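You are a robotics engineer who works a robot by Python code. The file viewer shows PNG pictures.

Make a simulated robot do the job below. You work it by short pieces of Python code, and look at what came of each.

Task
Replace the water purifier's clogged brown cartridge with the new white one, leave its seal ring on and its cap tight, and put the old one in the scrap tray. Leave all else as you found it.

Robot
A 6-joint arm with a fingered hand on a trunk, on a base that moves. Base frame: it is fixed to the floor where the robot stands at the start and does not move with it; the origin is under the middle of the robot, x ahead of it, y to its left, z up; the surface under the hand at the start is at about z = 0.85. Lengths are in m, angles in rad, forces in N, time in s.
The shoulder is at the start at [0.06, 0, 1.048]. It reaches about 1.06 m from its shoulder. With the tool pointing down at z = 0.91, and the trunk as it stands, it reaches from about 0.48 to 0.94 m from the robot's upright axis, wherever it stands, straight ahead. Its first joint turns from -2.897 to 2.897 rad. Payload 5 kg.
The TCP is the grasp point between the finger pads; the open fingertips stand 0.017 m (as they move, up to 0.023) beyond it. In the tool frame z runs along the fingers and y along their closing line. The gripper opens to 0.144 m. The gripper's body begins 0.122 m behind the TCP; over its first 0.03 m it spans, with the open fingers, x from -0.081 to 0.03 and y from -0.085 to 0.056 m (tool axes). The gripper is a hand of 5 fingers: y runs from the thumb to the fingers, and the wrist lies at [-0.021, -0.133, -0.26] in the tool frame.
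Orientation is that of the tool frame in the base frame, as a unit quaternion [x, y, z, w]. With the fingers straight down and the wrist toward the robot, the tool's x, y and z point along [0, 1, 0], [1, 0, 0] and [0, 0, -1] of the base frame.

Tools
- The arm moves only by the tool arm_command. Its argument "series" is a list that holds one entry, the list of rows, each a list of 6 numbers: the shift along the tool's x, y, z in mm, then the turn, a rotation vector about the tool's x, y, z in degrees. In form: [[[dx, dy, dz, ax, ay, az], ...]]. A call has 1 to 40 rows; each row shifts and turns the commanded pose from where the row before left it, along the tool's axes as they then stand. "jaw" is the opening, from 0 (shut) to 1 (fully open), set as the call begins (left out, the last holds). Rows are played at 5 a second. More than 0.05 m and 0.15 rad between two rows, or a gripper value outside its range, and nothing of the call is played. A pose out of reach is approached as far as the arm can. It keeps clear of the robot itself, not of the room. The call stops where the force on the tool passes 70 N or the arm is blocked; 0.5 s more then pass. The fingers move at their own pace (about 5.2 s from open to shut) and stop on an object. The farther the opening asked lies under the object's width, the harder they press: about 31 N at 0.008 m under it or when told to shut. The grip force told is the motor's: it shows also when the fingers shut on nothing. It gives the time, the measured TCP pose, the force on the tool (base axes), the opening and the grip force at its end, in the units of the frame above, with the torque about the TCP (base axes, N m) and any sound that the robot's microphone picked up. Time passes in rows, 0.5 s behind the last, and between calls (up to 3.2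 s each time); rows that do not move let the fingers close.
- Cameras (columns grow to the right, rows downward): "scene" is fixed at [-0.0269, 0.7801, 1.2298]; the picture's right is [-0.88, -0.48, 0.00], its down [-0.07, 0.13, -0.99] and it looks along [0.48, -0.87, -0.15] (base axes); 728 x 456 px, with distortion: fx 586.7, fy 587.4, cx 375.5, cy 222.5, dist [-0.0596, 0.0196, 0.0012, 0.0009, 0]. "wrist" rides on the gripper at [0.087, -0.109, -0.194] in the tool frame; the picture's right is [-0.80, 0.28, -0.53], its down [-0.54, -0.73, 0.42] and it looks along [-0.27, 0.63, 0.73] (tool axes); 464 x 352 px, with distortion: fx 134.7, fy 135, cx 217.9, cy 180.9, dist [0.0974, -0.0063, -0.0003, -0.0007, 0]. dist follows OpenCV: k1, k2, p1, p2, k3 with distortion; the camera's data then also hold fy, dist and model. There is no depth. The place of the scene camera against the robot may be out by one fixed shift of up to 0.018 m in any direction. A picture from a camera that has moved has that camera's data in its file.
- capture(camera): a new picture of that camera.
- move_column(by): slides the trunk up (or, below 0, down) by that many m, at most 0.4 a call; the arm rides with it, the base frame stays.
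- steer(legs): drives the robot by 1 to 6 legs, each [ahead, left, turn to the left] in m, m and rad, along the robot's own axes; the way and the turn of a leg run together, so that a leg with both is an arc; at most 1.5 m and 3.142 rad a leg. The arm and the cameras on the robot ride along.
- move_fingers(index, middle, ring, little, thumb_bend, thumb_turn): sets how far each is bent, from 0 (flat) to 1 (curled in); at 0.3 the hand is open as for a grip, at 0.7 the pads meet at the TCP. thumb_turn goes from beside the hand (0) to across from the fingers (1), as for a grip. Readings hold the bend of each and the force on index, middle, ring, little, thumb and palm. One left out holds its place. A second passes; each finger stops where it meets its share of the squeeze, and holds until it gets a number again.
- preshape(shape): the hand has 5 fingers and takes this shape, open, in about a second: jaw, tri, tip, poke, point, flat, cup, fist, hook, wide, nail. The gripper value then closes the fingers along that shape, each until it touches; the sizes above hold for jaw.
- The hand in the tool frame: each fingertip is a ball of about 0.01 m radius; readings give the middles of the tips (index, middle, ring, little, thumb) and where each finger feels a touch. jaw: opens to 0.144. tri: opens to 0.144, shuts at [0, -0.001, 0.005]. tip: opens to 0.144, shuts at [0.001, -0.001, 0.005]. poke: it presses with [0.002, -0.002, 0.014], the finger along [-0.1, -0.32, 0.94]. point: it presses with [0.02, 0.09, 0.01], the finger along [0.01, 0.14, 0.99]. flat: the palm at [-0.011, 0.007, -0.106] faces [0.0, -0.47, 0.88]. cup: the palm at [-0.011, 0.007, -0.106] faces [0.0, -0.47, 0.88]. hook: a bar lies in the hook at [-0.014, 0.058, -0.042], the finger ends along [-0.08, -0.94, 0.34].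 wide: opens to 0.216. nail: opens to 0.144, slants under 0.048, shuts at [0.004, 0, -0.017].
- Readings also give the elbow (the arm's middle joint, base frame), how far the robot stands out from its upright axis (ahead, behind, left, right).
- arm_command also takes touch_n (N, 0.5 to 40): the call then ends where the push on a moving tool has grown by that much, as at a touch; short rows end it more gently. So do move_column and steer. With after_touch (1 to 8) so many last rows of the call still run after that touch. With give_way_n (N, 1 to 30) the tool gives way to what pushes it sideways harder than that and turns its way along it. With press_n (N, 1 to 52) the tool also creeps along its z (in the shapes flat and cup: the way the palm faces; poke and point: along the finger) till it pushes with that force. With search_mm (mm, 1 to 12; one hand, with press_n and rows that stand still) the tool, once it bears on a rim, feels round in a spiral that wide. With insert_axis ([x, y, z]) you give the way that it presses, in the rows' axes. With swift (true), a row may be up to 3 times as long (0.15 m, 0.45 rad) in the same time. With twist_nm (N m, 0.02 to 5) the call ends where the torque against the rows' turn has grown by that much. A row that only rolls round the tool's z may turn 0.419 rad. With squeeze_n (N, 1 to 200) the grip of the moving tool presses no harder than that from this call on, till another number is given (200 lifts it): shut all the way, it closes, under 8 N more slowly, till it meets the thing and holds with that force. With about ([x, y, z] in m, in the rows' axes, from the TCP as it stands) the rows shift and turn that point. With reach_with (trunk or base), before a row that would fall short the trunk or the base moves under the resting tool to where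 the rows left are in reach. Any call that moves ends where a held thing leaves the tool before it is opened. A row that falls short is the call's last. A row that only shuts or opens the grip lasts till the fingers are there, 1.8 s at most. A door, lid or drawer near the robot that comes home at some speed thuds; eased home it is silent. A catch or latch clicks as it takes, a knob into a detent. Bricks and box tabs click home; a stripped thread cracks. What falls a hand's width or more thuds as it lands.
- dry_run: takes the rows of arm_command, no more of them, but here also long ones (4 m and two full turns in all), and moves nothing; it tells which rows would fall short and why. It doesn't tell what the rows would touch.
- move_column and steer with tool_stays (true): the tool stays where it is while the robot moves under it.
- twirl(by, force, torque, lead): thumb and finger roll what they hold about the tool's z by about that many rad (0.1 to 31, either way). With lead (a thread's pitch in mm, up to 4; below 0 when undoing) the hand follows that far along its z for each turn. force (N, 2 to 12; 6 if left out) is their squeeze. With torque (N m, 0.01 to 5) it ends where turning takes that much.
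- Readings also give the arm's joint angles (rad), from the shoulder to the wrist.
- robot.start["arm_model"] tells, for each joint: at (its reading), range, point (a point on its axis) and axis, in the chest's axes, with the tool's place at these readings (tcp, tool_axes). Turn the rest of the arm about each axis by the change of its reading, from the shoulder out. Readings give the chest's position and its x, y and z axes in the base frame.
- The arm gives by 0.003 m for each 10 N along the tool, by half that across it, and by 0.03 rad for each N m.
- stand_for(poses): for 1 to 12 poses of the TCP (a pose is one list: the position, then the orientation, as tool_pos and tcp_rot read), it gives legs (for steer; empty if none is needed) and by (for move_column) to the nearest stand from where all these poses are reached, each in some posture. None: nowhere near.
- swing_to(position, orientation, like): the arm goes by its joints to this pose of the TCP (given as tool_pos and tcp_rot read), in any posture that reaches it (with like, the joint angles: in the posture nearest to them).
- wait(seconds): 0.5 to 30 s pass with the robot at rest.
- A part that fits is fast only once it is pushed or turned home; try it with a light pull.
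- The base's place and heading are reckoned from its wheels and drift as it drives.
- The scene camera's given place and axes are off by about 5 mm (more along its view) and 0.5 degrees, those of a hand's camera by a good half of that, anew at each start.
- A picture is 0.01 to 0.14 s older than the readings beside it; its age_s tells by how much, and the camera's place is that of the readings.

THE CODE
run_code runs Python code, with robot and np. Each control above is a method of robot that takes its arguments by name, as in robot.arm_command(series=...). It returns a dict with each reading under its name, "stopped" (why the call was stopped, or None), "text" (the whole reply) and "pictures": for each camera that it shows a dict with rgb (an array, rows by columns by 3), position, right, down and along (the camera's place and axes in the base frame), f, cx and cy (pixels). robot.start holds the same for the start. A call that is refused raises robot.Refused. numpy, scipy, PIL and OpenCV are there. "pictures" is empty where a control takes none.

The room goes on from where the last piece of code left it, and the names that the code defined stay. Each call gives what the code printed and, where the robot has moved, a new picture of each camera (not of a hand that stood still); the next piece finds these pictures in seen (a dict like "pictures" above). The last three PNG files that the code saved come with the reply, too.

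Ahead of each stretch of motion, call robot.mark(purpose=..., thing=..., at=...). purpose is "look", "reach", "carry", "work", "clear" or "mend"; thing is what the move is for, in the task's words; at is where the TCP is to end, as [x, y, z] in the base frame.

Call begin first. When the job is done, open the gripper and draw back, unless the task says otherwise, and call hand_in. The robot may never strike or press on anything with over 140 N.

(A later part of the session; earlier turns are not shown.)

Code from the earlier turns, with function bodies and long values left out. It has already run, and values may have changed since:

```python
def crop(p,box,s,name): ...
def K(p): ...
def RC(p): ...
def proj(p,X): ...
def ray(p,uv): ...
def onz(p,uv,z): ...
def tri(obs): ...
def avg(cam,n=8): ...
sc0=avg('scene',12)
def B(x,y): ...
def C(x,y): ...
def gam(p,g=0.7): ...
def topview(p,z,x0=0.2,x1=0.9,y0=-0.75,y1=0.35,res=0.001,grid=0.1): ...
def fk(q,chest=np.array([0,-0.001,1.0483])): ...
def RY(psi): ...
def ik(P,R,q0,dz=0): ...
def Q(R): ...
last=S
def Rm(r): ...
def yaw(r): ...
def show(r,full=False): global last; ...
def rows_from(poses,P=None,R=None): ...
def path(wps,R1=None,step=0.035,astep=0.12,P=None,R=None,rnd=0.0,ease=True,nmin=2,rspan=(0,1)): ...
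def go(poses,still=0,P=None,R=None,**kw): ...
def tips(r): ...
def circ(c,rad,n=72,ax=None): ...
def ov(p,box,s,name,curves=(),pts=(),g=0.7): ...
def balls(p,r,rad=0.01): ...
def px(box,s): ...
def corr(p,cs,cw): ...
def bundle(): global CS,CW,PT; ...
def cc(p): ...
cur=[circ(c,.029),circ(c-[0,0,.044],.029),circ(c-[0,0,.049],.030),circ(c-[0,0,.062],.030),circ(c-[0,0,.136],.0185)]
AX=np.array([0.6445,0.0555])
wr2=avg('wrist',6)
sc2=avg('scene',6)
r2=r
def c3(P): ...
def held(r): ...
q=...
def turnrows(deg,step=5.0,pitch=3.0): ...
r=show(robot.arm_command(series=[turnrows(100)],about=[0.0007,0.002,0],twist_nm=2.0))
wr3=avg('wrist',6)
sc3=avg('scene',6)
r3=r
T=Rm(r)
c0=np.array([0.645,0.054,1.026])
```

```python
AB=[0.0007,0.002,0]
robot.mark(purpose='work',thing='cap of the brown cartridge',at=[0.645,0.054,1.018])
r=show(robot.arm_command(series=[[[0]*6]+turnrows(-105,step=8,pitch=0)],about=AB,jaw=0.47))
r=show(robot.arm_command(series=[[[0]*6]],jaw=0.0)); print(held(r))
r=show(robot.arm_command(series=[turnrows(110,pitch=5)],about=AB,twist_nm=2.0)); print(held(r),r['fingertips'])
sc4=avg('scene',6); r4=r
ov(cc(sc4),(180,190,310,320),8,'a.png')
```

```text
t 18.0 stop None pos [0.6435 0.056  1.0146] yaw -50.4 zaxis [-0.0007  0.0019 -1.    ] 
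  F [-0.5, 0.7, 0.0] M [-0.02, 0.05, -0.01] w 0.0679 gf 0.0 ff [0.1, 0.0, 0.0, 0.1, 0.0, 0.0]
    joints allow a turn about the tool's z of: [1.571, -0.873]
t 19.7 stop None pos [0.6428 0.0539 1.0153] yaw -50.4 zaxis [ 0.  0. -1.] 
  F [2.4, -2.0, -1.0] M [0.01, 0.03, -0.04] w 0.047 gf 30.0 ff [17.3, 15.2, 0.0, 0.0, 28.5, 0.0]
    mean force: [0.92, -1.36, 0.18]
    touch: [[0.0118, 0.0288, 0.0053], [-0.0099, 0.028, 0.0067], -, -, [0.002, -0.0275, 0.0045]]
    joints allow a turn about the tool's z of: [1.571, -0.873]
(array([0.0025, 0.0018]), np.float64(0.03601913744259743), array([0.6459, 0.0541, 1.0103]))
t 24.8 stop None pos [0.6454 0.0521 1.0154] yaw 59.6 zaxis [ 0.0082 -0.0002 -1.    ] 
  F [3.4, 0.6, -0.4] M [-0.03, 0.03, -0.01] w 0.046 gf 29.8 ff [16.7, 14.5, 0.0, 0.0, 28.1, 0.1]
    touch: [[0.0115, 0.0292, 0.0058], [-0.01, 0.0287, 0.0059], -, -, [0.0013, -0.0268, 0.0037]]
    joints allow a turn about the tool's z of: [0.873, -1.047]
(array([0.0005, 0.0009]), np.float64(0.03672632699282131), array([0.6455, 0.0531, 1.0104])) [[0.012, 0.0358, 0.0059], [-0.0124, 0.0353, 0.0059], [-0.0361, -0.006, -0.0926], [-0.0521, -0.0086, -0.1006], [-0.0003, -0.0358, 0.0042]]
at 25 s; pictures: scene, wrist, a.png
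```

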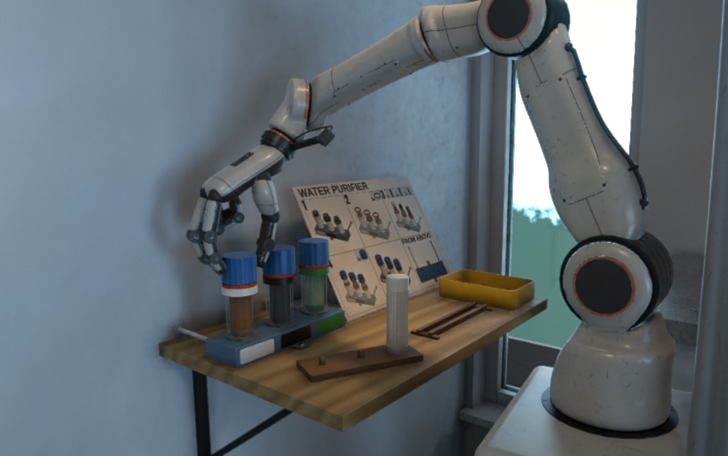

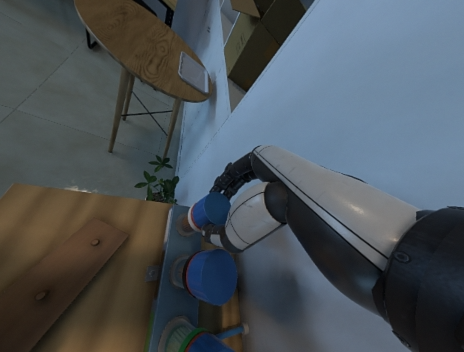

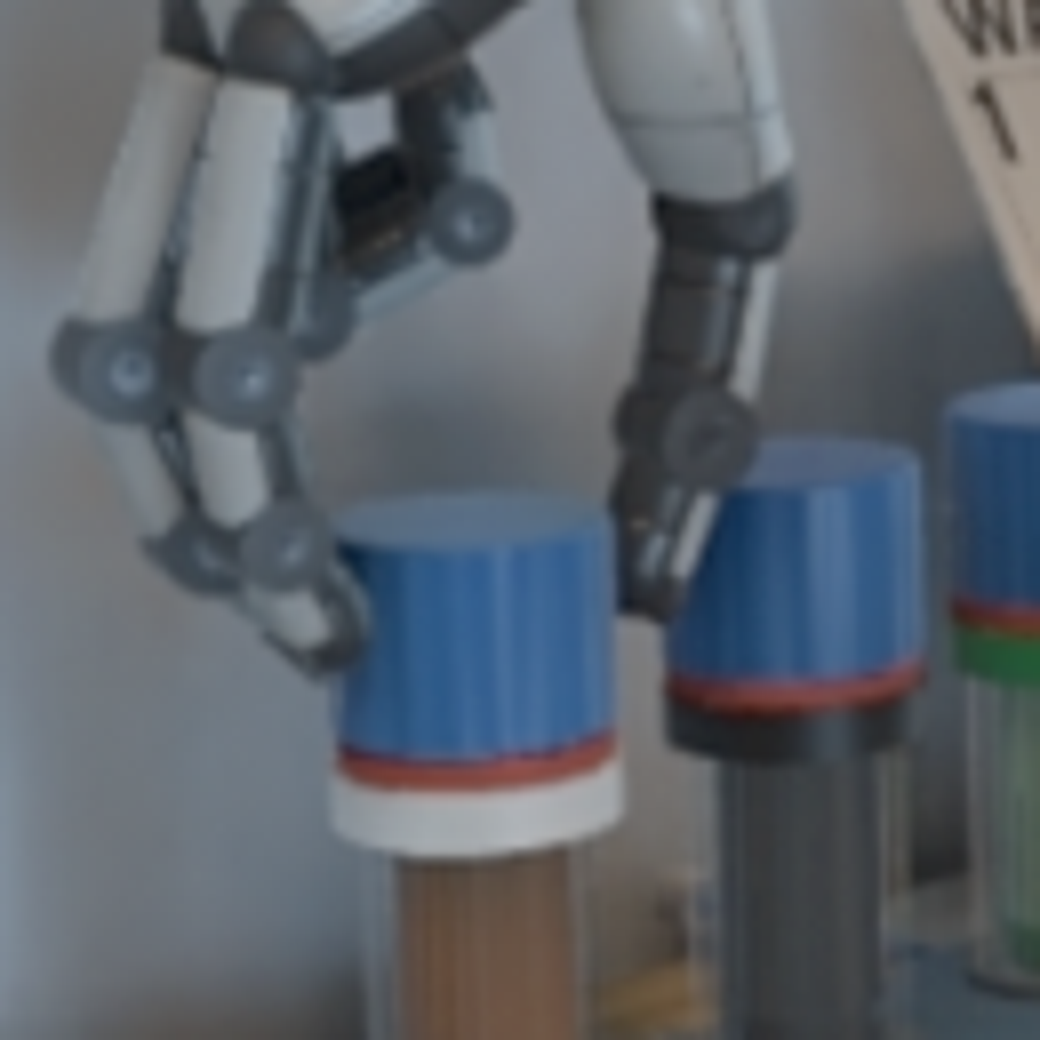

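```python
robot.mark(purpose='work',thing='cap of the brown cartridge',at=[0.645,0.054,1.02])
r=show(robot.arm_command(series=[[[0]*6]+turnrows(-110,step=8,pitch=0)],about=AB,jaw=0.47))
r=show(robot.arm_command(series=[[[0]*6]],jaw=0.0)); print(held(r))
r=show(robot.arm_command(series=[turnrows(110,pitch=10)+[[0]*6]*2],about=AB,twist_nm=2.0)); print(held(r),r['fingertips'])
sc5=avg('scene',6); r5=r
ov(cc(sc5),(180,190,310,320),8,'a.png')
```

```text
t 29.4 stop None pos [0.6428 0.0551 1.0167] yaw -50.4 zaxis [-0.0007  0.0019 -1.    ] 
  F [0.1, -0.2, -0.2] M [0.0, 0.02, -0.01] w 0.0676 gf 0.1 ff [0.1, 0.0, 0.0, 0.1, 0.0, 0.0]
    joints allow a turn about the tool's z of: [1.571, -0.873]
t 30.9 stop None pos [0.6439 0.0548 1.0162] yaw -50.4 zaxis [-0.0019 -0.0007 -1.    ] 
  F [1.5, -2.3, 0.1] M [0.02, 0.01, -0.06] w 0.0484 gf 29.5 ff [14.7, 13.2, 0.0, 0.1, 26.4, 0.1]
    mean force: [1.17, -0.94, -0.02]
    touch: [[0.0109, 0.0279, 0.0057], [-0.0084, 0.0292, 0.0058], -, -, [-0.001, -0.0268, 0.0041]]
    joints allow a turn about the tool's z of: [1.571, -0.873]
(array([-0.0001,  0.001 ]), np.float64(0.036157986783262513), array([0.6444, 0.054 , 1.0112]))
t 36.2 stop None pos [0.6451 0.0521 1.0171] yaw 59.9 zaxis [ 0.0058 -0.0016 -1.    ] 
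  F [4.5, -0.8, -0.5] M [-0.05, 0.01, 0.0] w 0.047 gf 30.1 ff [14.9, 14.1, 0.1, 0.0, 26.7, 0.1]
    mean force: [4.46, -0.32, -0.01]
    touch: [[0.01, 0.028, 0.0056], [-0.0087, 0.0287, 0.006], -, -, [-0.0008, -0.027, 0.0043]]
    joints allow a turn about the tool's z of: [0.873, -1.047]
(array([0.0002, 0.0009]), np.float64(0.03610430258704439), array([0.6454, 0.053 , 1.0121])) [[0.0126, 0.0348, 0.0061], [-0.0117, 0.035, 0.0061], [-0.0362, -0.0056, -0.0924], [-0.0521, -0.0079, -0.1004], [0.0005, -0.0352, 0.0037]]
at 36 s; pictures: scene, wrist, a.png
```

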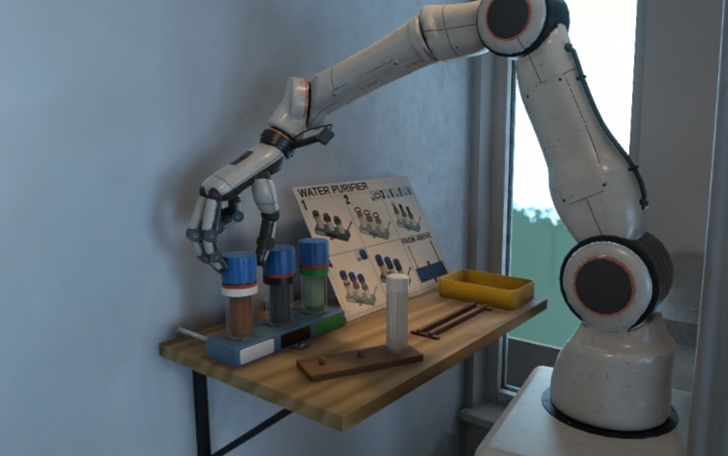

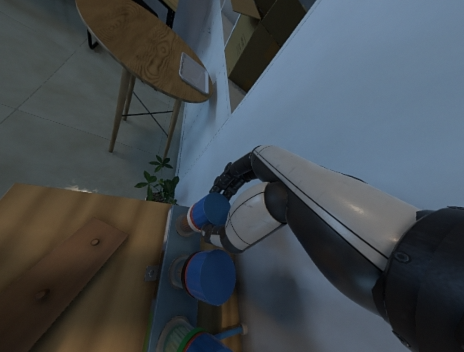

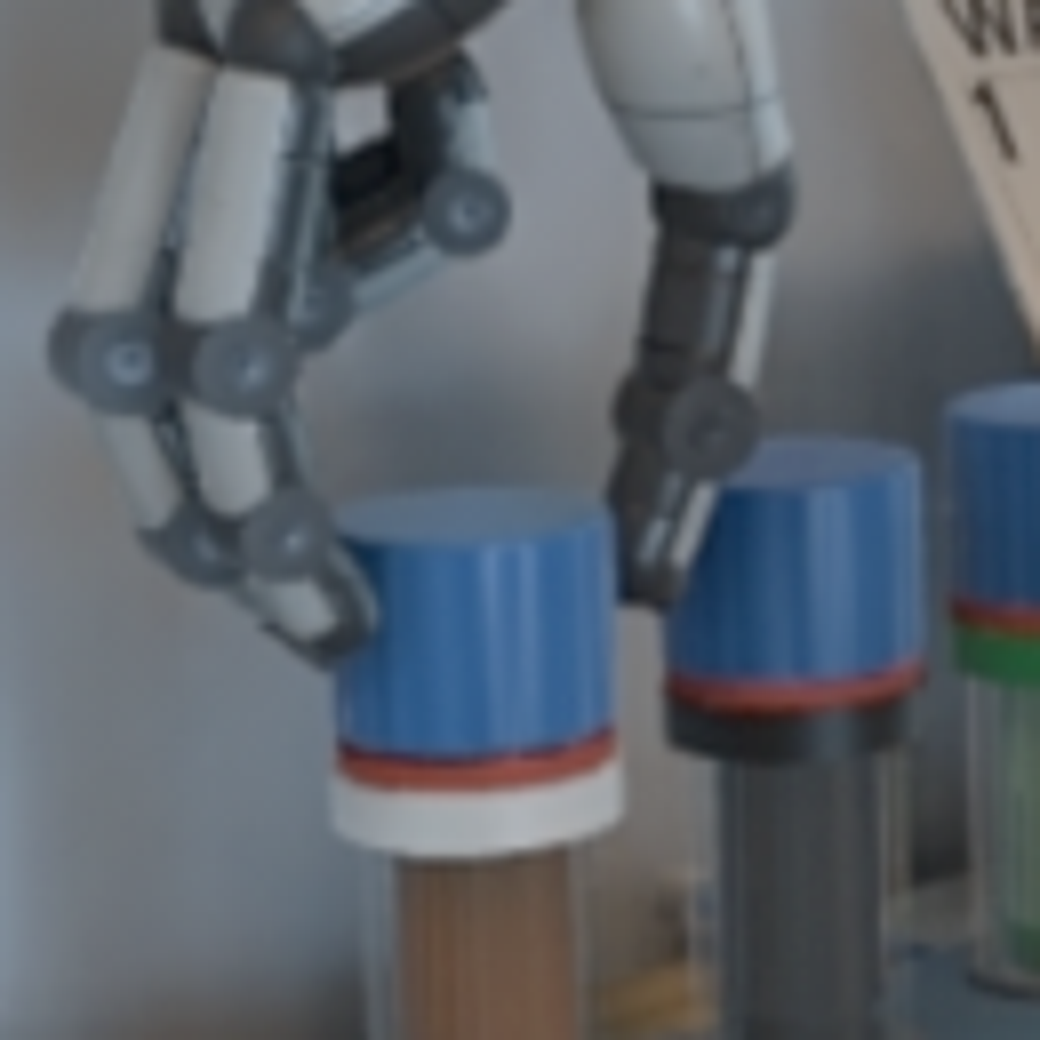

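```python
def brows(ds,R=None):
    R=Rm(last) if R is None else R
    return [[float(v) for v in np.r_[R.T@np.array(d,float),0,0,0]] for d in ds]
robot.mark(purpose='carry',thing='cap',at=[0.646,0.052,1.067])
r=show(robot.arm_command(series=[brows([[0.5,0,0.6],[0.4,0,0.8],[0,0,1],[0,0,1],[0,0,1.5],[0,0,2],[0,0,3]]+[[0,0,5]]*8)],touch_n=6)); print(held(r))
sc6=avg('scene',6); wr6=avg('wrist',6); r6=r
ov(cc(sc6),(180,190,310,320),8,'a.png')
ov(cc(wr6),(145,150,265,265),9,'b.png')
```

```text
t 37.9 stop stopped in row 6: the force on the tool changed by as much as was asked; the commanded pose now lies on the row's line, as far along as the tool got pos [0.6453 0.0521 1.0171] yaw 60.0 zaxis [ 0.0063  0.0004 -1.    ] 
  F [3.2, 1.2, 0.2] M [-0.07, 0.06, 0.04] w 0.0474 gf 30.1 ff [15.2, 13.7, 0.0, 0.1, 26.5, 0.0]
    touch: [[0.0105, 0.0284, 0.0052], [-0.0087, 0.0278, 0.0052], -, -, [-0.0004, -0.0266, 0.0039]]
    joints allow a turn about the tool's z of: [0.873, -1.047]
    stopped in row 6: the force on the tool changed by as much as was asked; the commanded pose now lies on the row's line, as far along as the tool got
(array([0.0002, 0.0009]), np.float64(0.03610430258704439), array([0.6456, 0.053 , 1.0121]))
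at 38 s; pictures: scene, wrist, a.png, b.png
```

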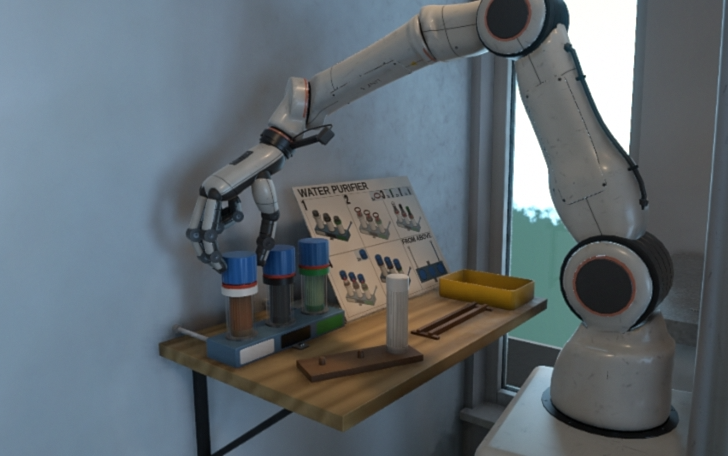

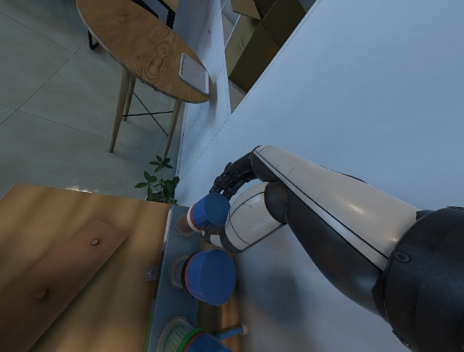

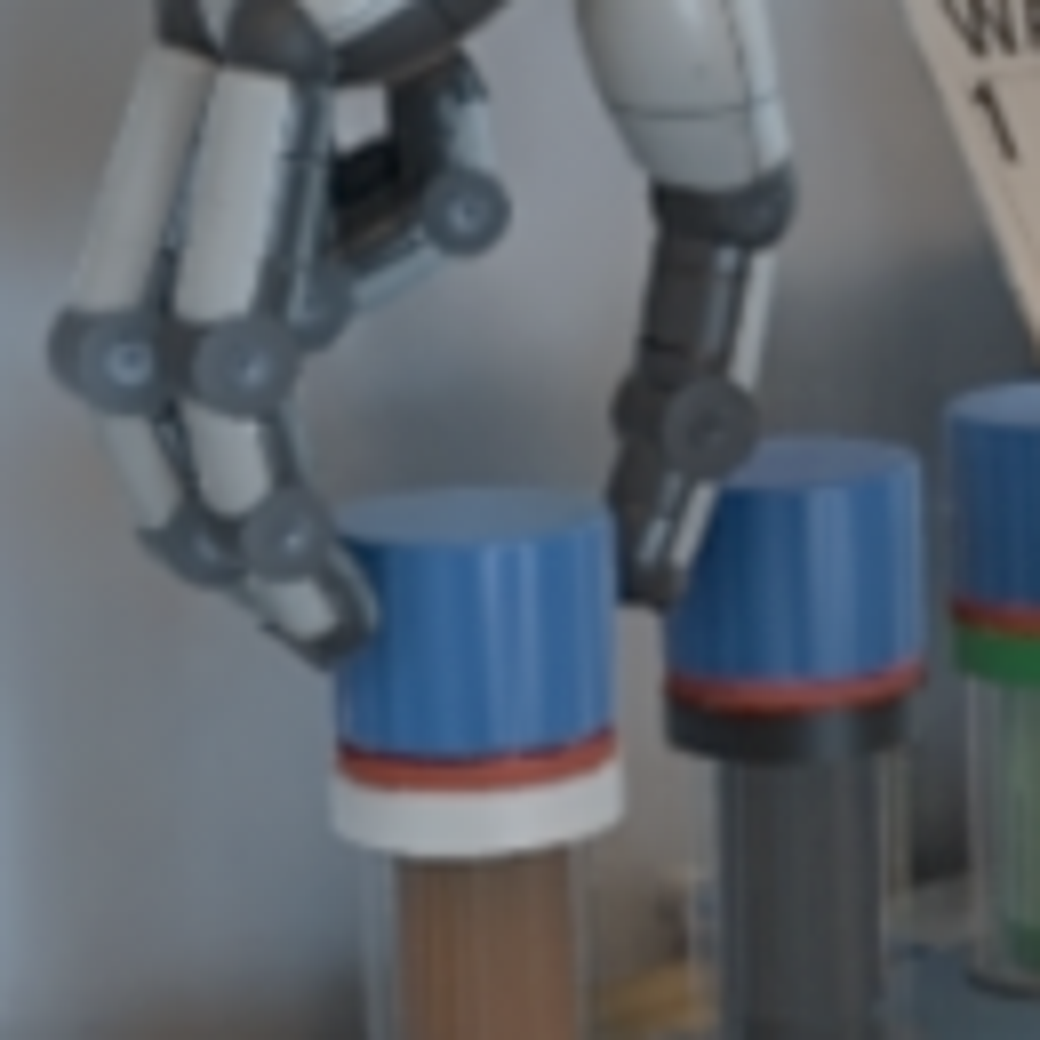

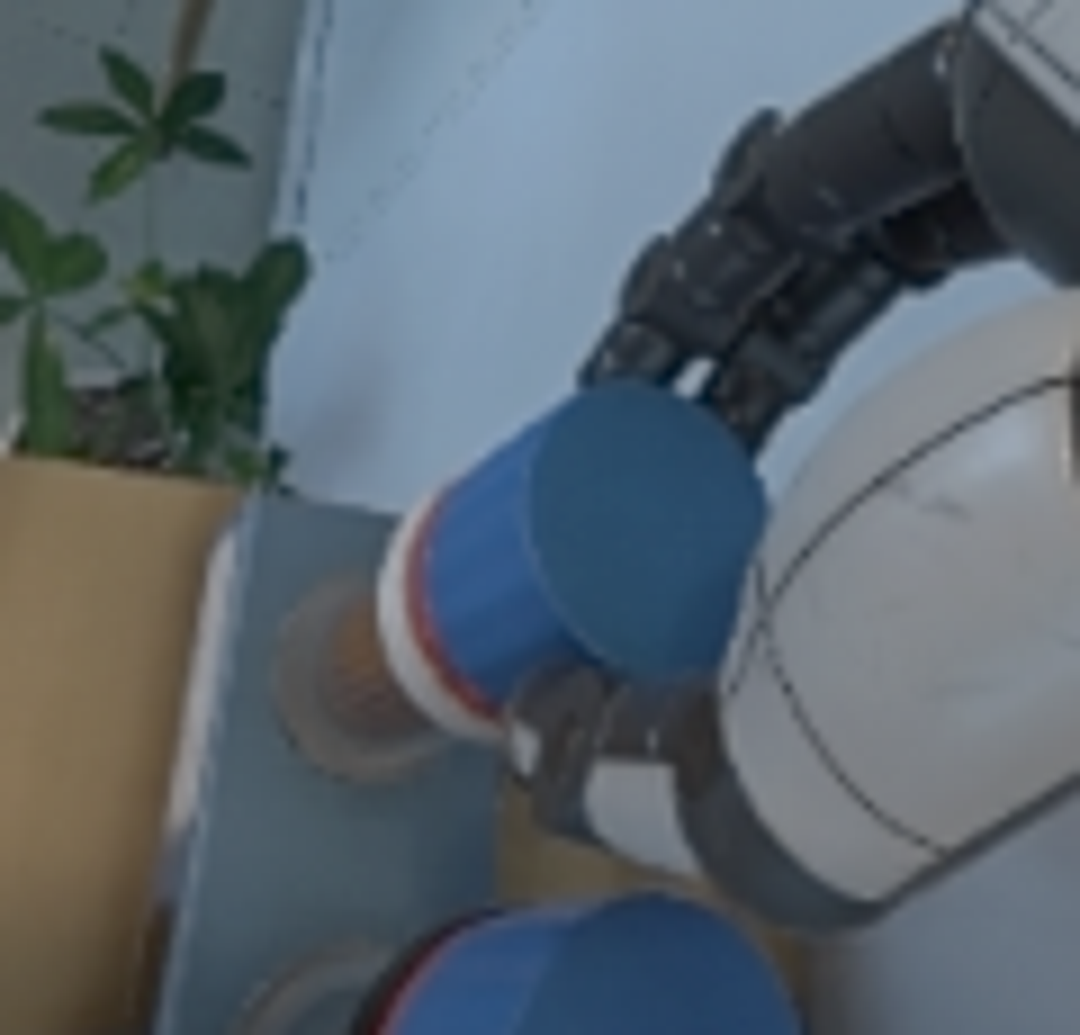

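```python
robot.mark(purpose='work',thing='cap of the brown cartridge',at=[0.645,0.054,1.022])
AB=[0.0003,0.0012,0]
r=show(robot.arm_command(series=[[[0]*6]+turnrows(-110,step=8,pitch=0)],about=AB,jaw=0.47))
r=show(robot.arm_command(series=[[[0]*6]],jaw=0.0)); print(held(r))
r=show(robot.arm_command(series=[turnrows(112,pitch=15)+[[0]*6]*2],about=AB,twist_nm=2.0)); print(held(r),r['fingertips'])
sc7=avg('scene',6); r7=r
ov(cc(sc7),(180,190,310,320),8,'a.png')
```

```text
t 42.7 stop None pos [0.6439 0.0545 1.0189] yaw -50.2 zaxis [ 0.0012  0.0026 -1.    ] 
  F [0.4, -1.1, 0.8] M [0.02, 0.04, -0.04] w 0.0681 gf 0.0 ff [0.0, 0.0, 0.0, 0.1, 0.0, 0.0]
    joints allow a turn about the tool's z of: [1.571, -0.873]
t 44.2 stop None pos [0.6442 0.0549 1.0189] yaw -50.1 zaxis [ 0.  0. -1.] 
  F [0.7, 0.2, 0.5] M [0.03, 0.01, -0.01] w 0.0485 gf 30.0 ff [12.4, 12.2, 0.0, 0.0, 25.9, 0.1]
    mean force: [0.25, -0.19, 0.1]
    touch: [[0.0095, 0.0285, 0.0054], [-0.0097, 0.0275, 0.0048], -, -, [0.0005, -0.0268, 0.0036]]
    joints allow a turn about the tool's z of: [1.571, -0.873]
(array([-0.0013,  0.0003]), np.float64(0.03558580665030105), array([0.6434, 0.0538, 1.0139]))
t 49.8 stop None pos [0.6456 0.052  1.0203] yaw 61.6 zaxis [ 0.0005  0.0019 -1.    ] 
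  F [0.1, 2.5, -5.0] M [0.02, 0.0, 0.0] w 0.0462 gf 29.9 ff [13.1, 14.7, 0.0, 0.1, 26.6, 0.1]
    mean force: [0.19, 2.33, -3.28]
    touch: [[0.0089, 0.0284, 0.0062], [-0.0103, 0.0277, 0.0058], -, -, [0.0004, -0.0263, 0.0044]]
    joints allow a turn about the tool's z of: [0.873, -1.047]
(array([-0.0002,  0.0006]), np.float64(0.03583637733936909), array([0.6461, 0.0525, 1.0153])) [[0.0115, 0.0345, 0.0068], [-0.013, 0.0341, 0.0065], [-0.0357, -0.0058, -0.0929], [-0.0508, -0.0079, -0.0996], [0.0006, -0.0352, 0.0042]]
at 50 s; pictures: scene, wrist, a.png
```

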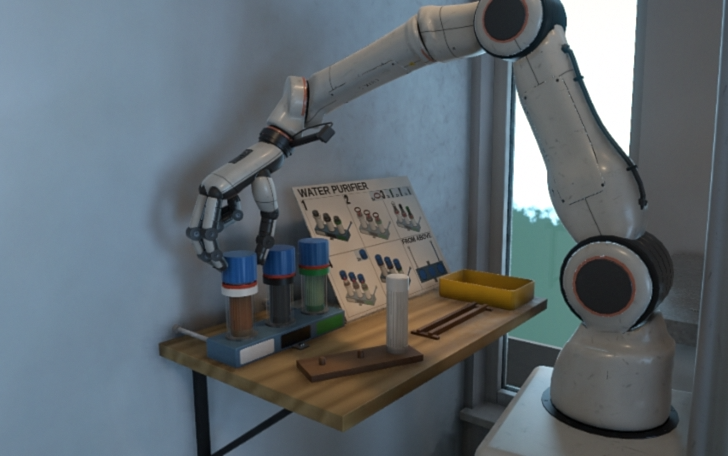

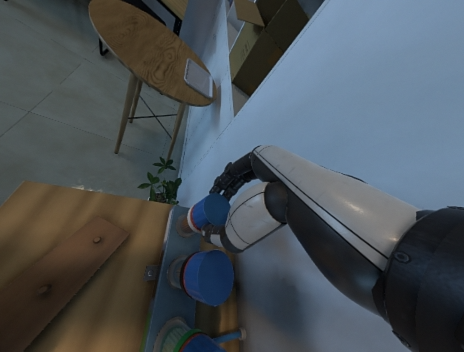

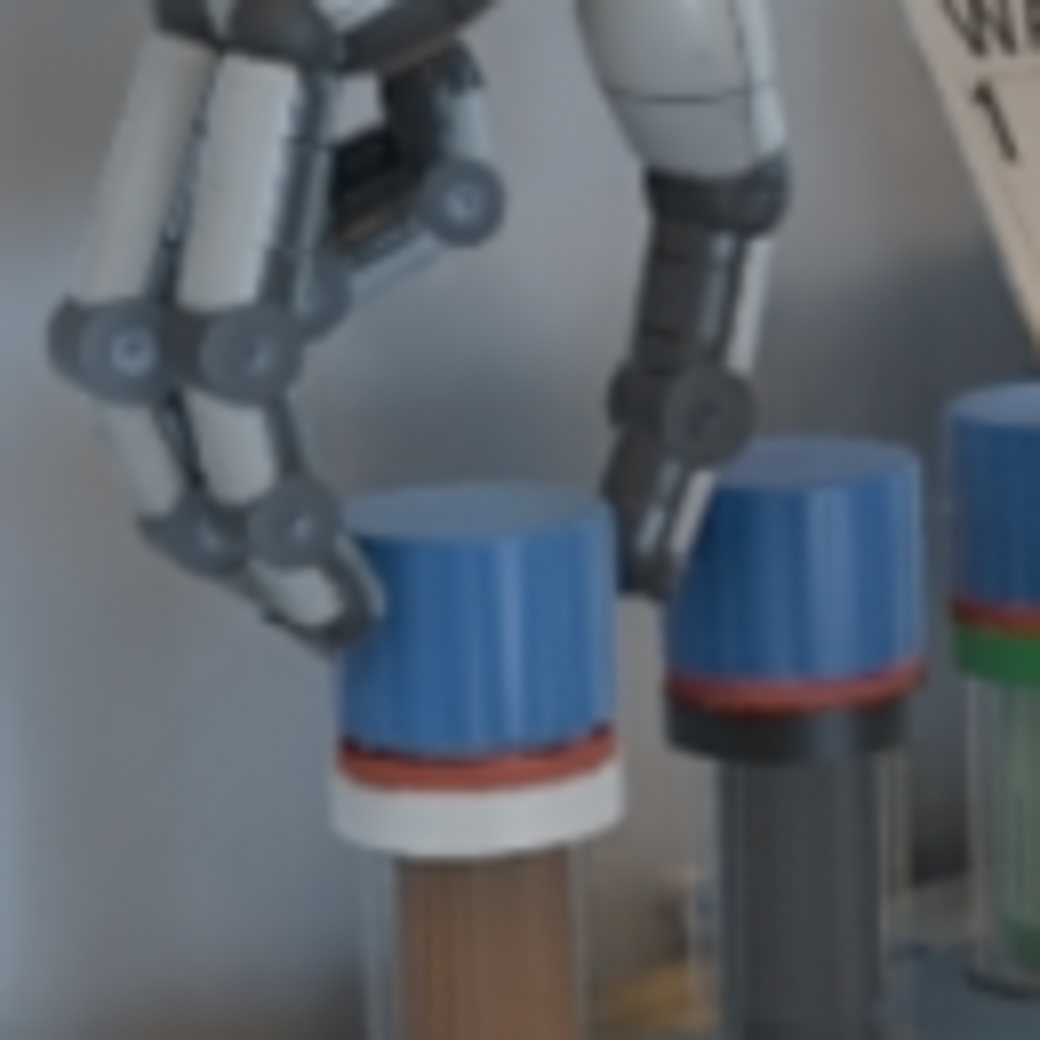

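```python
robot.mark(purpose='work',thing='cap of the brown cartridge',at=[0.645,0.054,1.022])
r=show(robot.arm_command(series=[[[0,0,1.5,0,0,0],[0]*6,[0]*6]+turnrows(-112,step=8,pitch=8)],about=AB,jaw=0.47))
r=show(robot.arm_command(series=[[[0]*6]],jaw=0.0)); print(held(r))
r=show(robot.arm_command(series=[turnrows(115,pitch=15)+[[0]*6]*2],about=AB,twist_nm=2.0)); print(held(r),r['fingertips'])
sc8=avg('scene',6); r8=r
ov(cc(sc8),(180,190,310,320),8,'a.png')
```

```text
t 54.1 stop None pos [0.6453 0.0539 1.0196] yaw -50.5 zaxis [ 0.0019  0.0007 -1.    ] 
  F [-0.3, 0.5, -0.4] M [-0.01, 0.01, 0.02] w 0.0667 gf 0.0 ff [0.0, 0.0, 0.1, 0.0, 0.0, 0.0]
    joints allow a turn about the tool's z of: [1.571, -0.873]
t 55.6 stop None pos [0.6446 0.055  1.0187] yaw -50.3 zaxis [-0.0026  0.0012 -1.    ] 
  F [0.8, -1.5, 0.0] M [0.03, 0.0, 0.01] w 0.0474 gf 30.1 ff [14.4, 13.2, 0.0, 0.0, 26.5, 0.0]
    mean force: [0.33, -0.94, 0.11]
    touch: [[0.0118, 0.027, 0.006], [-0.0113, 0.0269, 0.0062], -, -, [0.0018, -0.0279, 0.0037]]
    joints allow a turn about the tool's z of: [1.571, -0.873]
(array([0.0012, 0.0002]), np.float64(0.035953428892670614), array([0.6457, 0.0556, 1.0137]))
t 61.1 stop None pos [0.6454 0.0534 1.0216] yaw 64.9 zaxis [ 0.0043  0.0011 -1.    ] 
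  F [0.2, 4.1, -5.0] M [-0.08, 0.0, -0.03] w 0.0455 gf 29.8 ff [15.5, 15.0, 0.1, 0.0, 25.9, 0.0]
    mean force: [0.33, 4.27, -5.33]
    touch: [[0.0103, 0.0283, 0.0064], [-0.011, 0.0272, 0.0054], -, -, [0.0015, -0.0276, 0.0037]]
    joints allow a turn about the tool's z of: [3.491, -0.873]
(array([0.001 , 0.0005]), np.float64(0.036239261613288984), array([0.6448, 0.0543, 1.0166])) [[0.0118, 0.0351, 0.0063], [-0.0124, 0.0342, 0.0064], [-0.0353, -0.006, -0.0939], [-0.0533, -0.0087, -0.0996], [-0.0003, -0.0357, 0.0036]]
at 61 s; pictures: scene, wrist, a.png
```

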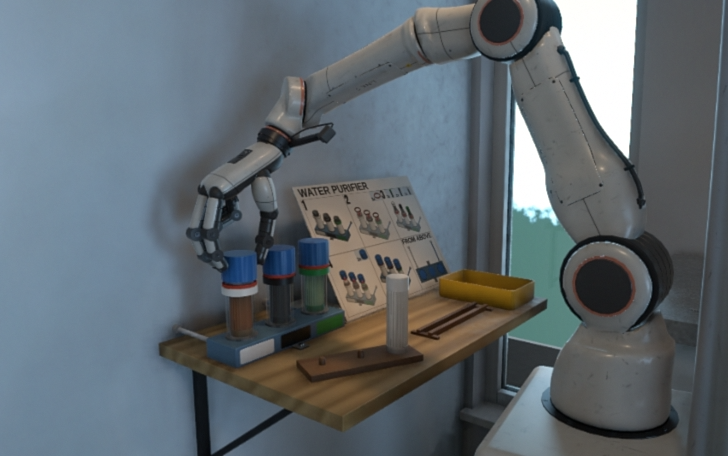

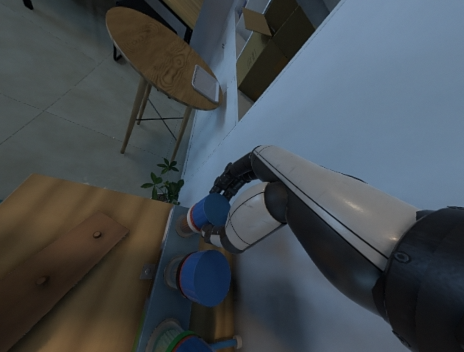

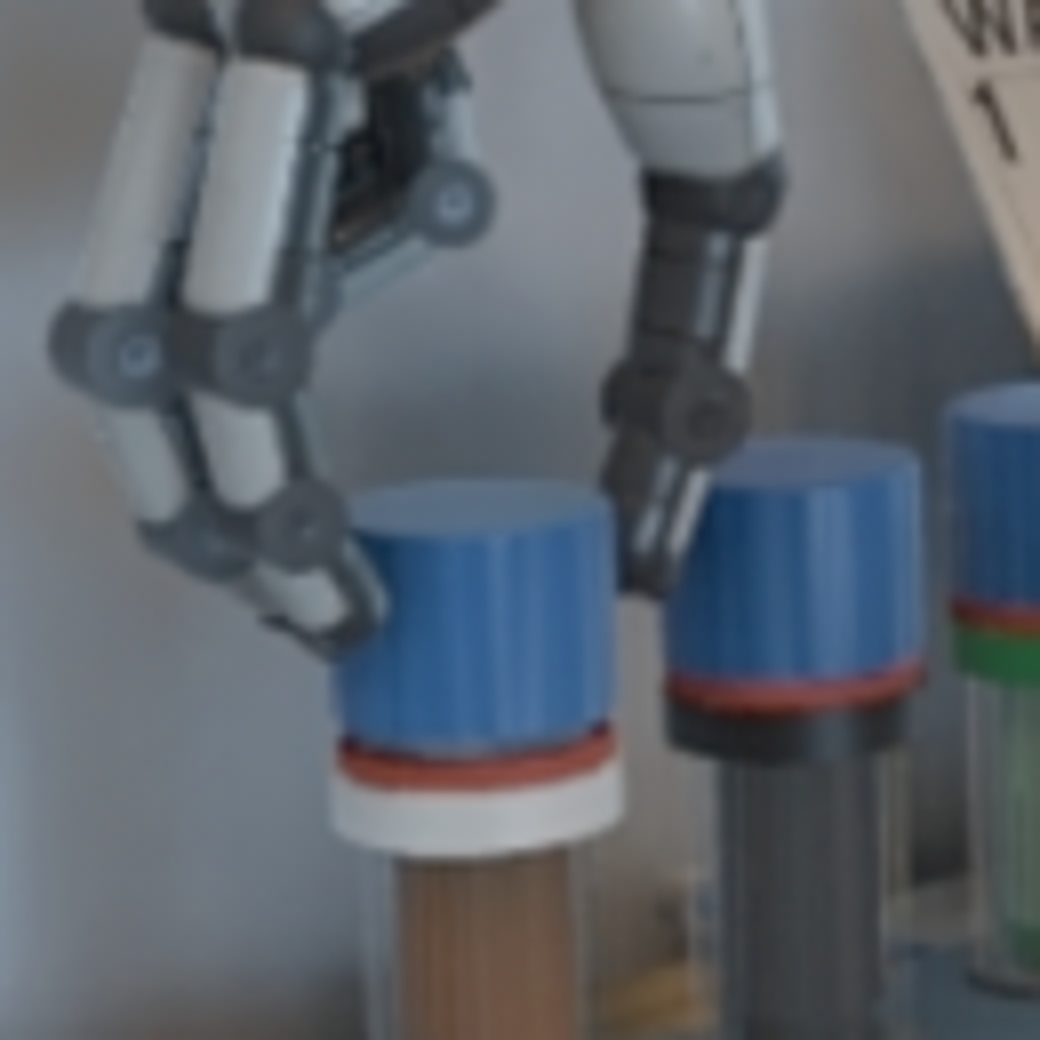

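```python
def prof(p,c0,c1,r0,r1): return p['rgb'][r0:r1,c0:c1].astype(float).mean(1)
ims=[]
for n,p in [(0,sc0),(100,sc3),(210,sc4),(320,sc5),(432,sc7),(547,sc8)]:
    a=prof(p,243,252,248,264); d=-np.diff(a[:,0]); d[:5]=0; k=d.argmax(); w=np.clip(d[k-2:k+3],0,None)
    print(n,248+(w*np.arange(k-2,k+3)).sum()/w.sum()+.5, a[:,0].round())
    ims.append(gam(p)[240:305,214:264])
crop(np.hstack(ims),(0,0,300,65),6,'a.png')
```

```text
0 253.93157894736842 [92. 91. 90. 87. 79. 66. 59. 57. 56. 53. 46. 41. 40. 40. 40. 40.]
100 257.52162162162165 [74. 73. 72. 69. 65. 60. 57. 56. 54. 49. 42. 37. 35. 35. 35. 35.]
210 257.1681614349776 [62. 61. 59. 59. 60. 57. 56. 55. 52. 44. 35. 32. 30. 30. 30. 31.]
320 256.3392857142857 [61. 59. 58. 61. 59. 57. 56. 53. 48. 42. 39. 37. 36. 36. 36. 36.]
432 255.58620689655172 [55. 54. 57. 58. 57. 56. 54. 50. 43. 39. 36. 36. 36. 36. 36. 36.]
547 255.41162790697675 [53. 53. 60. 58. 56. 55. 53. 46. 38. 32. 31. 31. 31. 31. 32. 32.]
at 61 s; pictures: a.png
```

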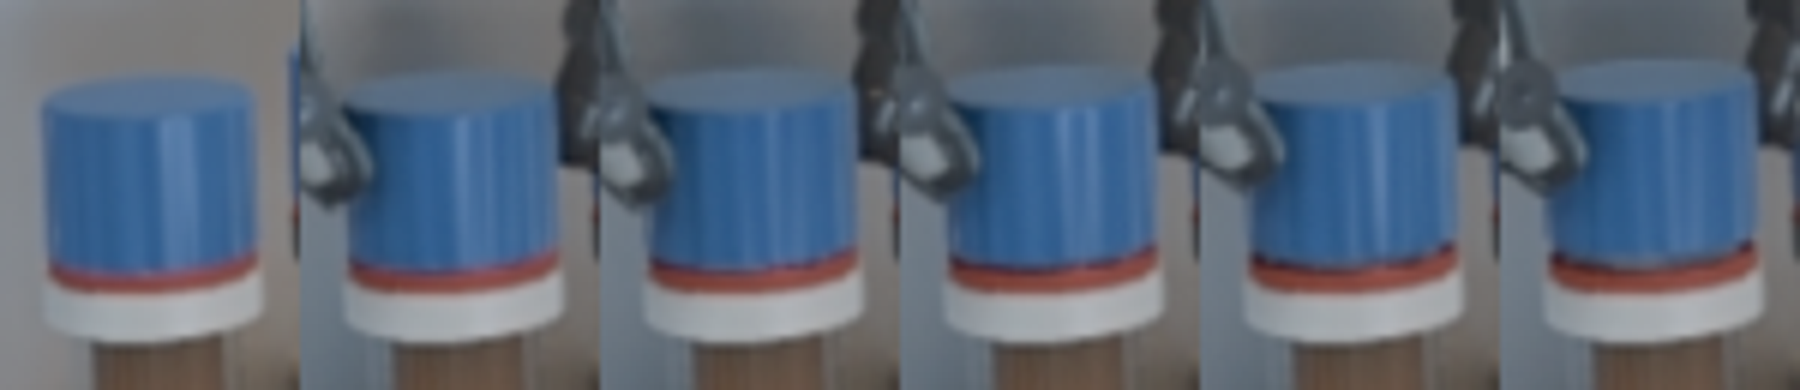

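```python
robot.mark(purpose='work',thing='cap of the brown cartridge',at=[0.645,0.054,1.024])
AB=[0.0,0.0003,0]
r=show(robot.arm_command(series=[[[0,0,1.5,0,0,0],[0]*6,[0]*6]+turnrows(-115,step=8,pitch=8)],about=AB,jaw=0.47))
r=show(robot.arm_command(series=[[[0]*6]],jaw=0.0)); print(held(r))
r=show(robot.arm_command(series=[turnrows(115,step=6,pitch=15)+[[0]*6]*2],about=AB,twist_nm=2.0)); print(held(r),r['fingertips'])
sc9=avg('scene',6); r9=r
ov(cc(sc9),(180,190,310,320),8,'a.png')
```

```text
t 65.4 stop None pos [0.6454 0.0525 1.019 ] yaw -50.4 zaxis [ 0.0044 -0.0005 -1.    ] 
  F [-0.5, -1.0, -0.2] M [-0.02, 0.0, -0.03] w 0.0674 gf 0.1 ff [0.1, 0.0, 0.1, 0.0, 0.1, 0.1]
    joints allow a turn about the tool's z of: [1.571, -0.873]
t 66.9 stop None pos [0.6451 0.0526 1.0189] yaw -50.1 zaxis [ 0.0007 -0.0019 -1.    ] 
  F [1.0, 0.0, 0.0] M [-0.05, -0.05, -0.03] w 0.0462 gf 29.9 ff [14.6, 11.5, 0.1, 0.0, 27.6, 0.0]
    mean force: [0.43, 0.04, -0.01]
    touch: [[0.011, 0.0264, 0.0065], [-0.0086, 0.0281, 0.0052], -, -, [-0.0013, -0.0288, 0.0034]]
    joints allow a turn about the tool's z of: [1.571, -0.873]
(array([ 0.0006, -0.0009]), np.float64(0.035862967132631395), array([0.6449, 0.0537, 1.0139]))
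t 71.9 stop None pos [0.6469 0.0529 1.0205] yaw 64.7 zaxis [-0.0015  0.0024 -1.    ] 
  F [3.6, 3.6, -4.6] M [0.09, -0.03, 0.0] w 0.0447 gf 30.4 ff [18.2, 15.2, 0.1, 0.0, 27.0, 0.1]
    mean force: [2.94, 4.52, -4.15]
    touch: [[0.0103, 0.0275, 0.006], [-0.0098, 0.0272, 0.0048], -, -, [-0.0002, -0.0276, 0.0031]]
    joints allow a turn about the tool's z of: [3.491, -0.873]
(array([ 0.0006, -0.0009]), np.float64(0.035910703432050384), array([0.646 , 0.0524, 1.0155])) [[0.0116, 0.0333, 0.0065], [-0.0126, 0.0325, 0.0054], [-0.0344, -0.0062, -0.0934], [-0.0529, -0.0082, -0.1004], [0.0004, -0.0368, 0.0043]]
at 72 s; pictures: scene, wrist, a.png
```

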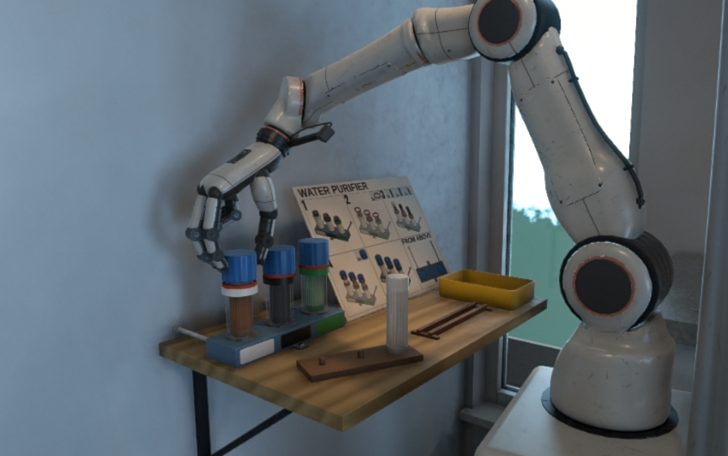

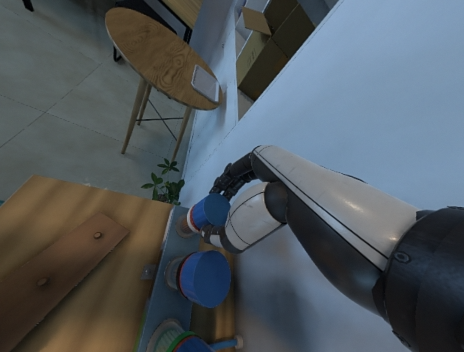

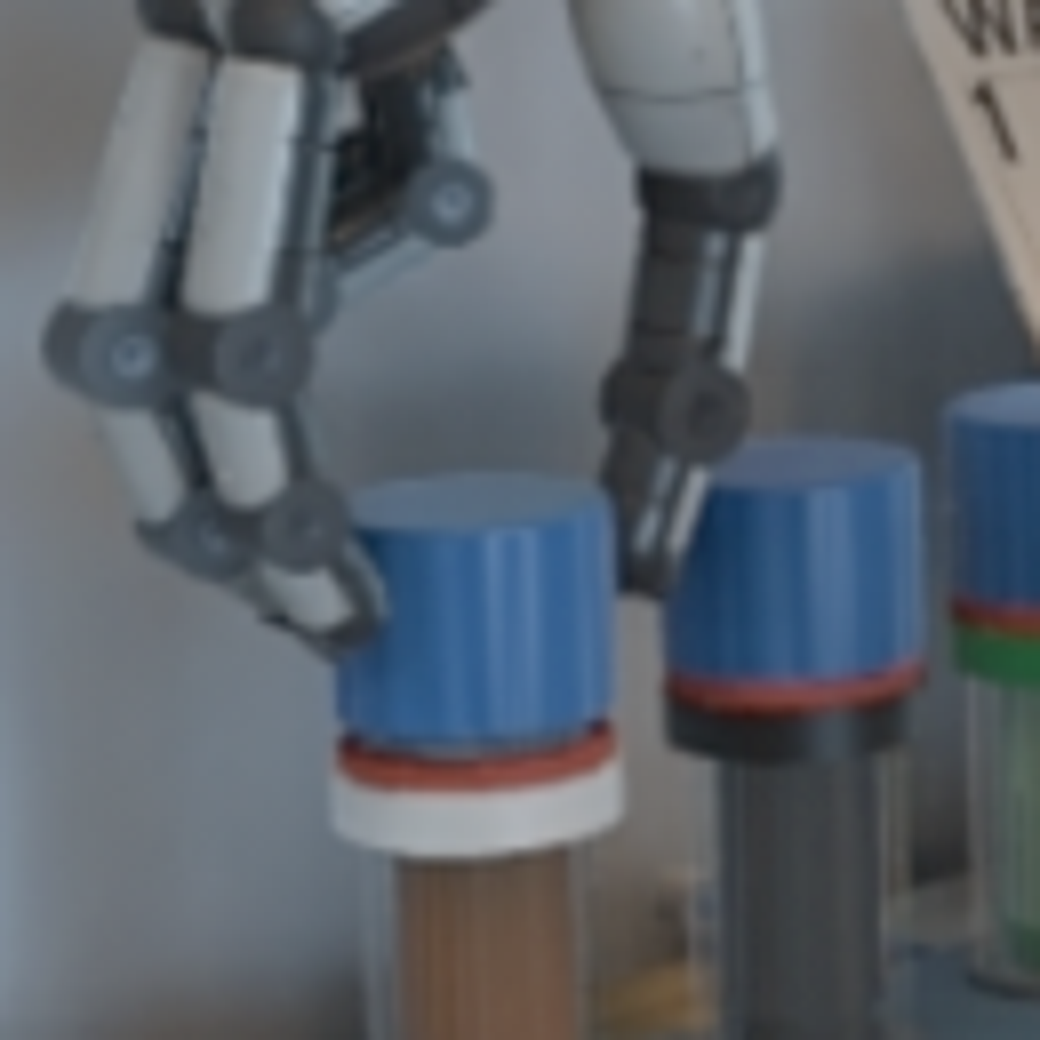

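```python
robot.mark(purpose='work',thing='cap of the brown cartridge',at=[0.645,0.054,1.026])
AB=[0.0003,-0.0003,0]
r=show(robot.arm_command(series=[[[0,0,1.0,0,0,0],[0]*6,[0]*6]+turnrows(-115,step=8,pitch=2)],about=AB,jaw=0.47))
r=show(robot.arm_command(series=[[[0]*6]],jaw=0.0)); print(held(r))
AB=[0.0003,float(0.5*held(r)[0][1]-0.0005),0]
r=show(robot.arm_command(series=[turnrows(115,step=6,pitch=15)+[[0]*6]*2],about=AB,twist_nm=2.0)); print(held(r),r['fingertips'])
sc10=avg('scene',6); r10=r
ov(cc(sc10),(180,190,310,320),8,'a.png')
```

```text
t 76.3 stop None pos [0.6453 0.0525 1.0223] yaw -50.4 zaxis [ 0.0012  0.0026 -1.    ] 
  F [0.2, -0.3, -0.5] M [-0.02, -0.03, 0.0] w 0.0677 gf 0.1 ff [0.0, 0.0, 0.0, 0.0, 0.1, 0.0]
    joints allow a turn about the tool's z of: [1.396, -0.873]
t 78.0 stop None pos [0.645  0.0522 1.0221] yaw -50.2 zaxis [-0.0014  0.0038 -1.    ] 
  F [1.4, 1.2, -0.2] M [0.02, 0.0, 0.0] w 0.045 gf 29.9 ff [17.2, 13.5, 0.0, 0.0, 29.8, 0.0]
    mean force: [0.76, -0.28, 0.18]
    touch: [[0.0121, 0.0258, 0.0068], [-0.01, 0.0254, 0.0053], -, -, [0.0018, -0.0288, 0.0041]]
    joints allow a turn about the tool's z of: [1.396, -0.873]
(array([ 0.0009, -0.0015]), np.float64(0.03611554594584749), array([0.6447, 0.0539, 1.0171]))
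t 83.2 stop None pos [0.647  0.0534 1.0235] yaw 64.7 zaxis [-0.003   0.0048 -1.    ] 
  F [4.6, 1.5, -3.9] M [-0.04, -0.03, -0.05] w 0.0436 gf 30.4 ff [16.7, 14.7, 0.0, 0.1, 28.4, 0.0]
    mean force: [4.43, 2.15, -4.37]
    touch: [[0.0115, 0.0264, 0.006], [-0.0107, 0.0263, 0.0057], -, -, [0.0005, -0.0288, 0.0043]]
    joints allow a turn about the tool's z of: [3.491, -0.873]
(array([ 0.0005, -0.0012]), np.float64(0.03600270209723765), array([0.646 , 0.0525, 1.0185])) [[0.0125, 0.0327, 0.0064], [-0.0133, 0.032, 0.0057], [-0.0349, -0.0068, -0.0924], [-0.0517, -0.0076, -0.1001], [-0.0014, -0.0372, 0.0043]]
at 83 s; pictures: scene, wrist, a.png
```

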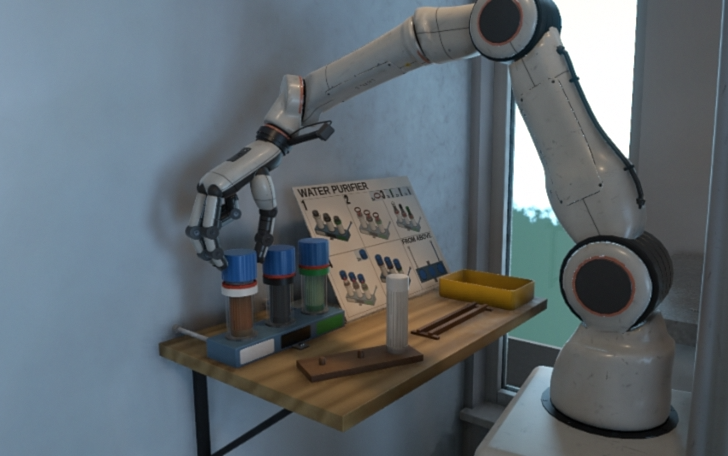

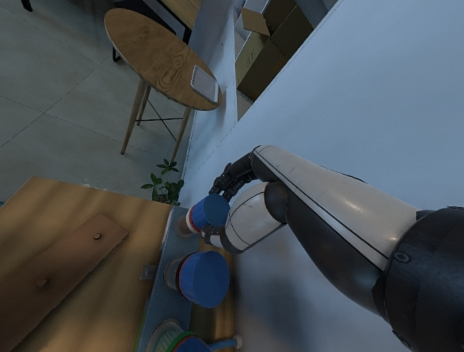

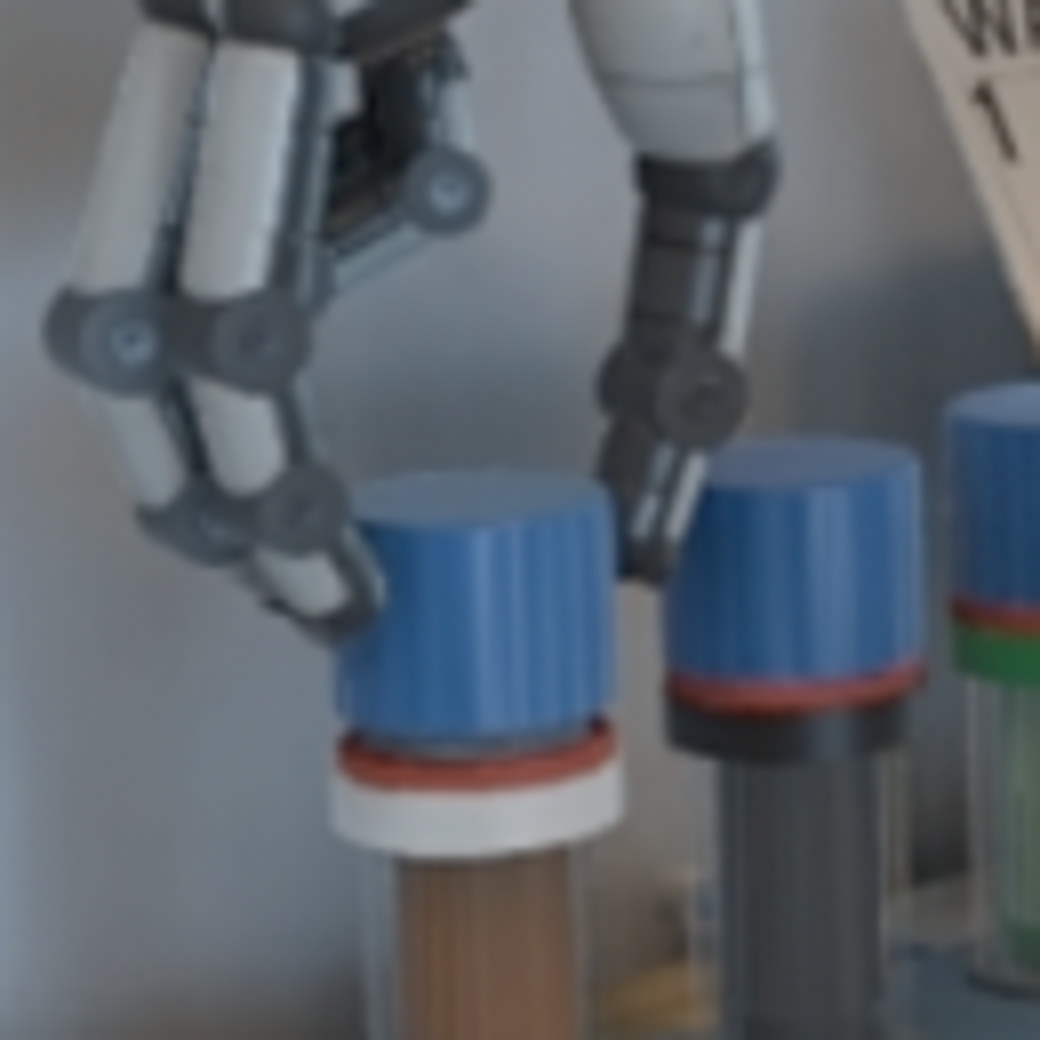

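```python
def capedge(p):
    a=prof(p,238,250,246,266); a=a[:,0]+a[:,1]; d=-np.diff(a); d[:5]=0; d=np.convolve(d,[.25,.5,.25],'same'); k=d.argmax(); return 246+k+.5+0.5*(d[k-1]-d[k+1])/(d[k-1]-2*d[k]+d[k+1])
def capbot(p):
    a=prof(p,233,249,274,288); b=(a[:,2]-a[:,0])/(a.sum(1)); t=b[:3].mean()*0.6; k=np.argmax(b<t); return 274+k-1+(b[k-1]-t)/(b[k-1]-b[k])
ims=[]
for n,p in [(0,sc0),(100,sc3),(210,sc4),(320,sc5),(432,sc7),(547,sc8),(662,sc9),(777,sc10)]:
    print(n,round(capedge(p),2),round(capbot(p),2)); ims.append(gam(p)[240:305,216:262])
crop(np.vstack([np.hstack(ims[:4]),np.hstack(ims[4:])]),(0,0,184,130),8,'a.png')
```

```text
0 252.38 284.02
100 257.52 283.55
210 257.62 283.25
320 256.14 283.13
432 256.38 282.66
547 255.88 282.16
662 254.23 282.16
777 253.64 281.71
at 83 s; pictures: a.png
```

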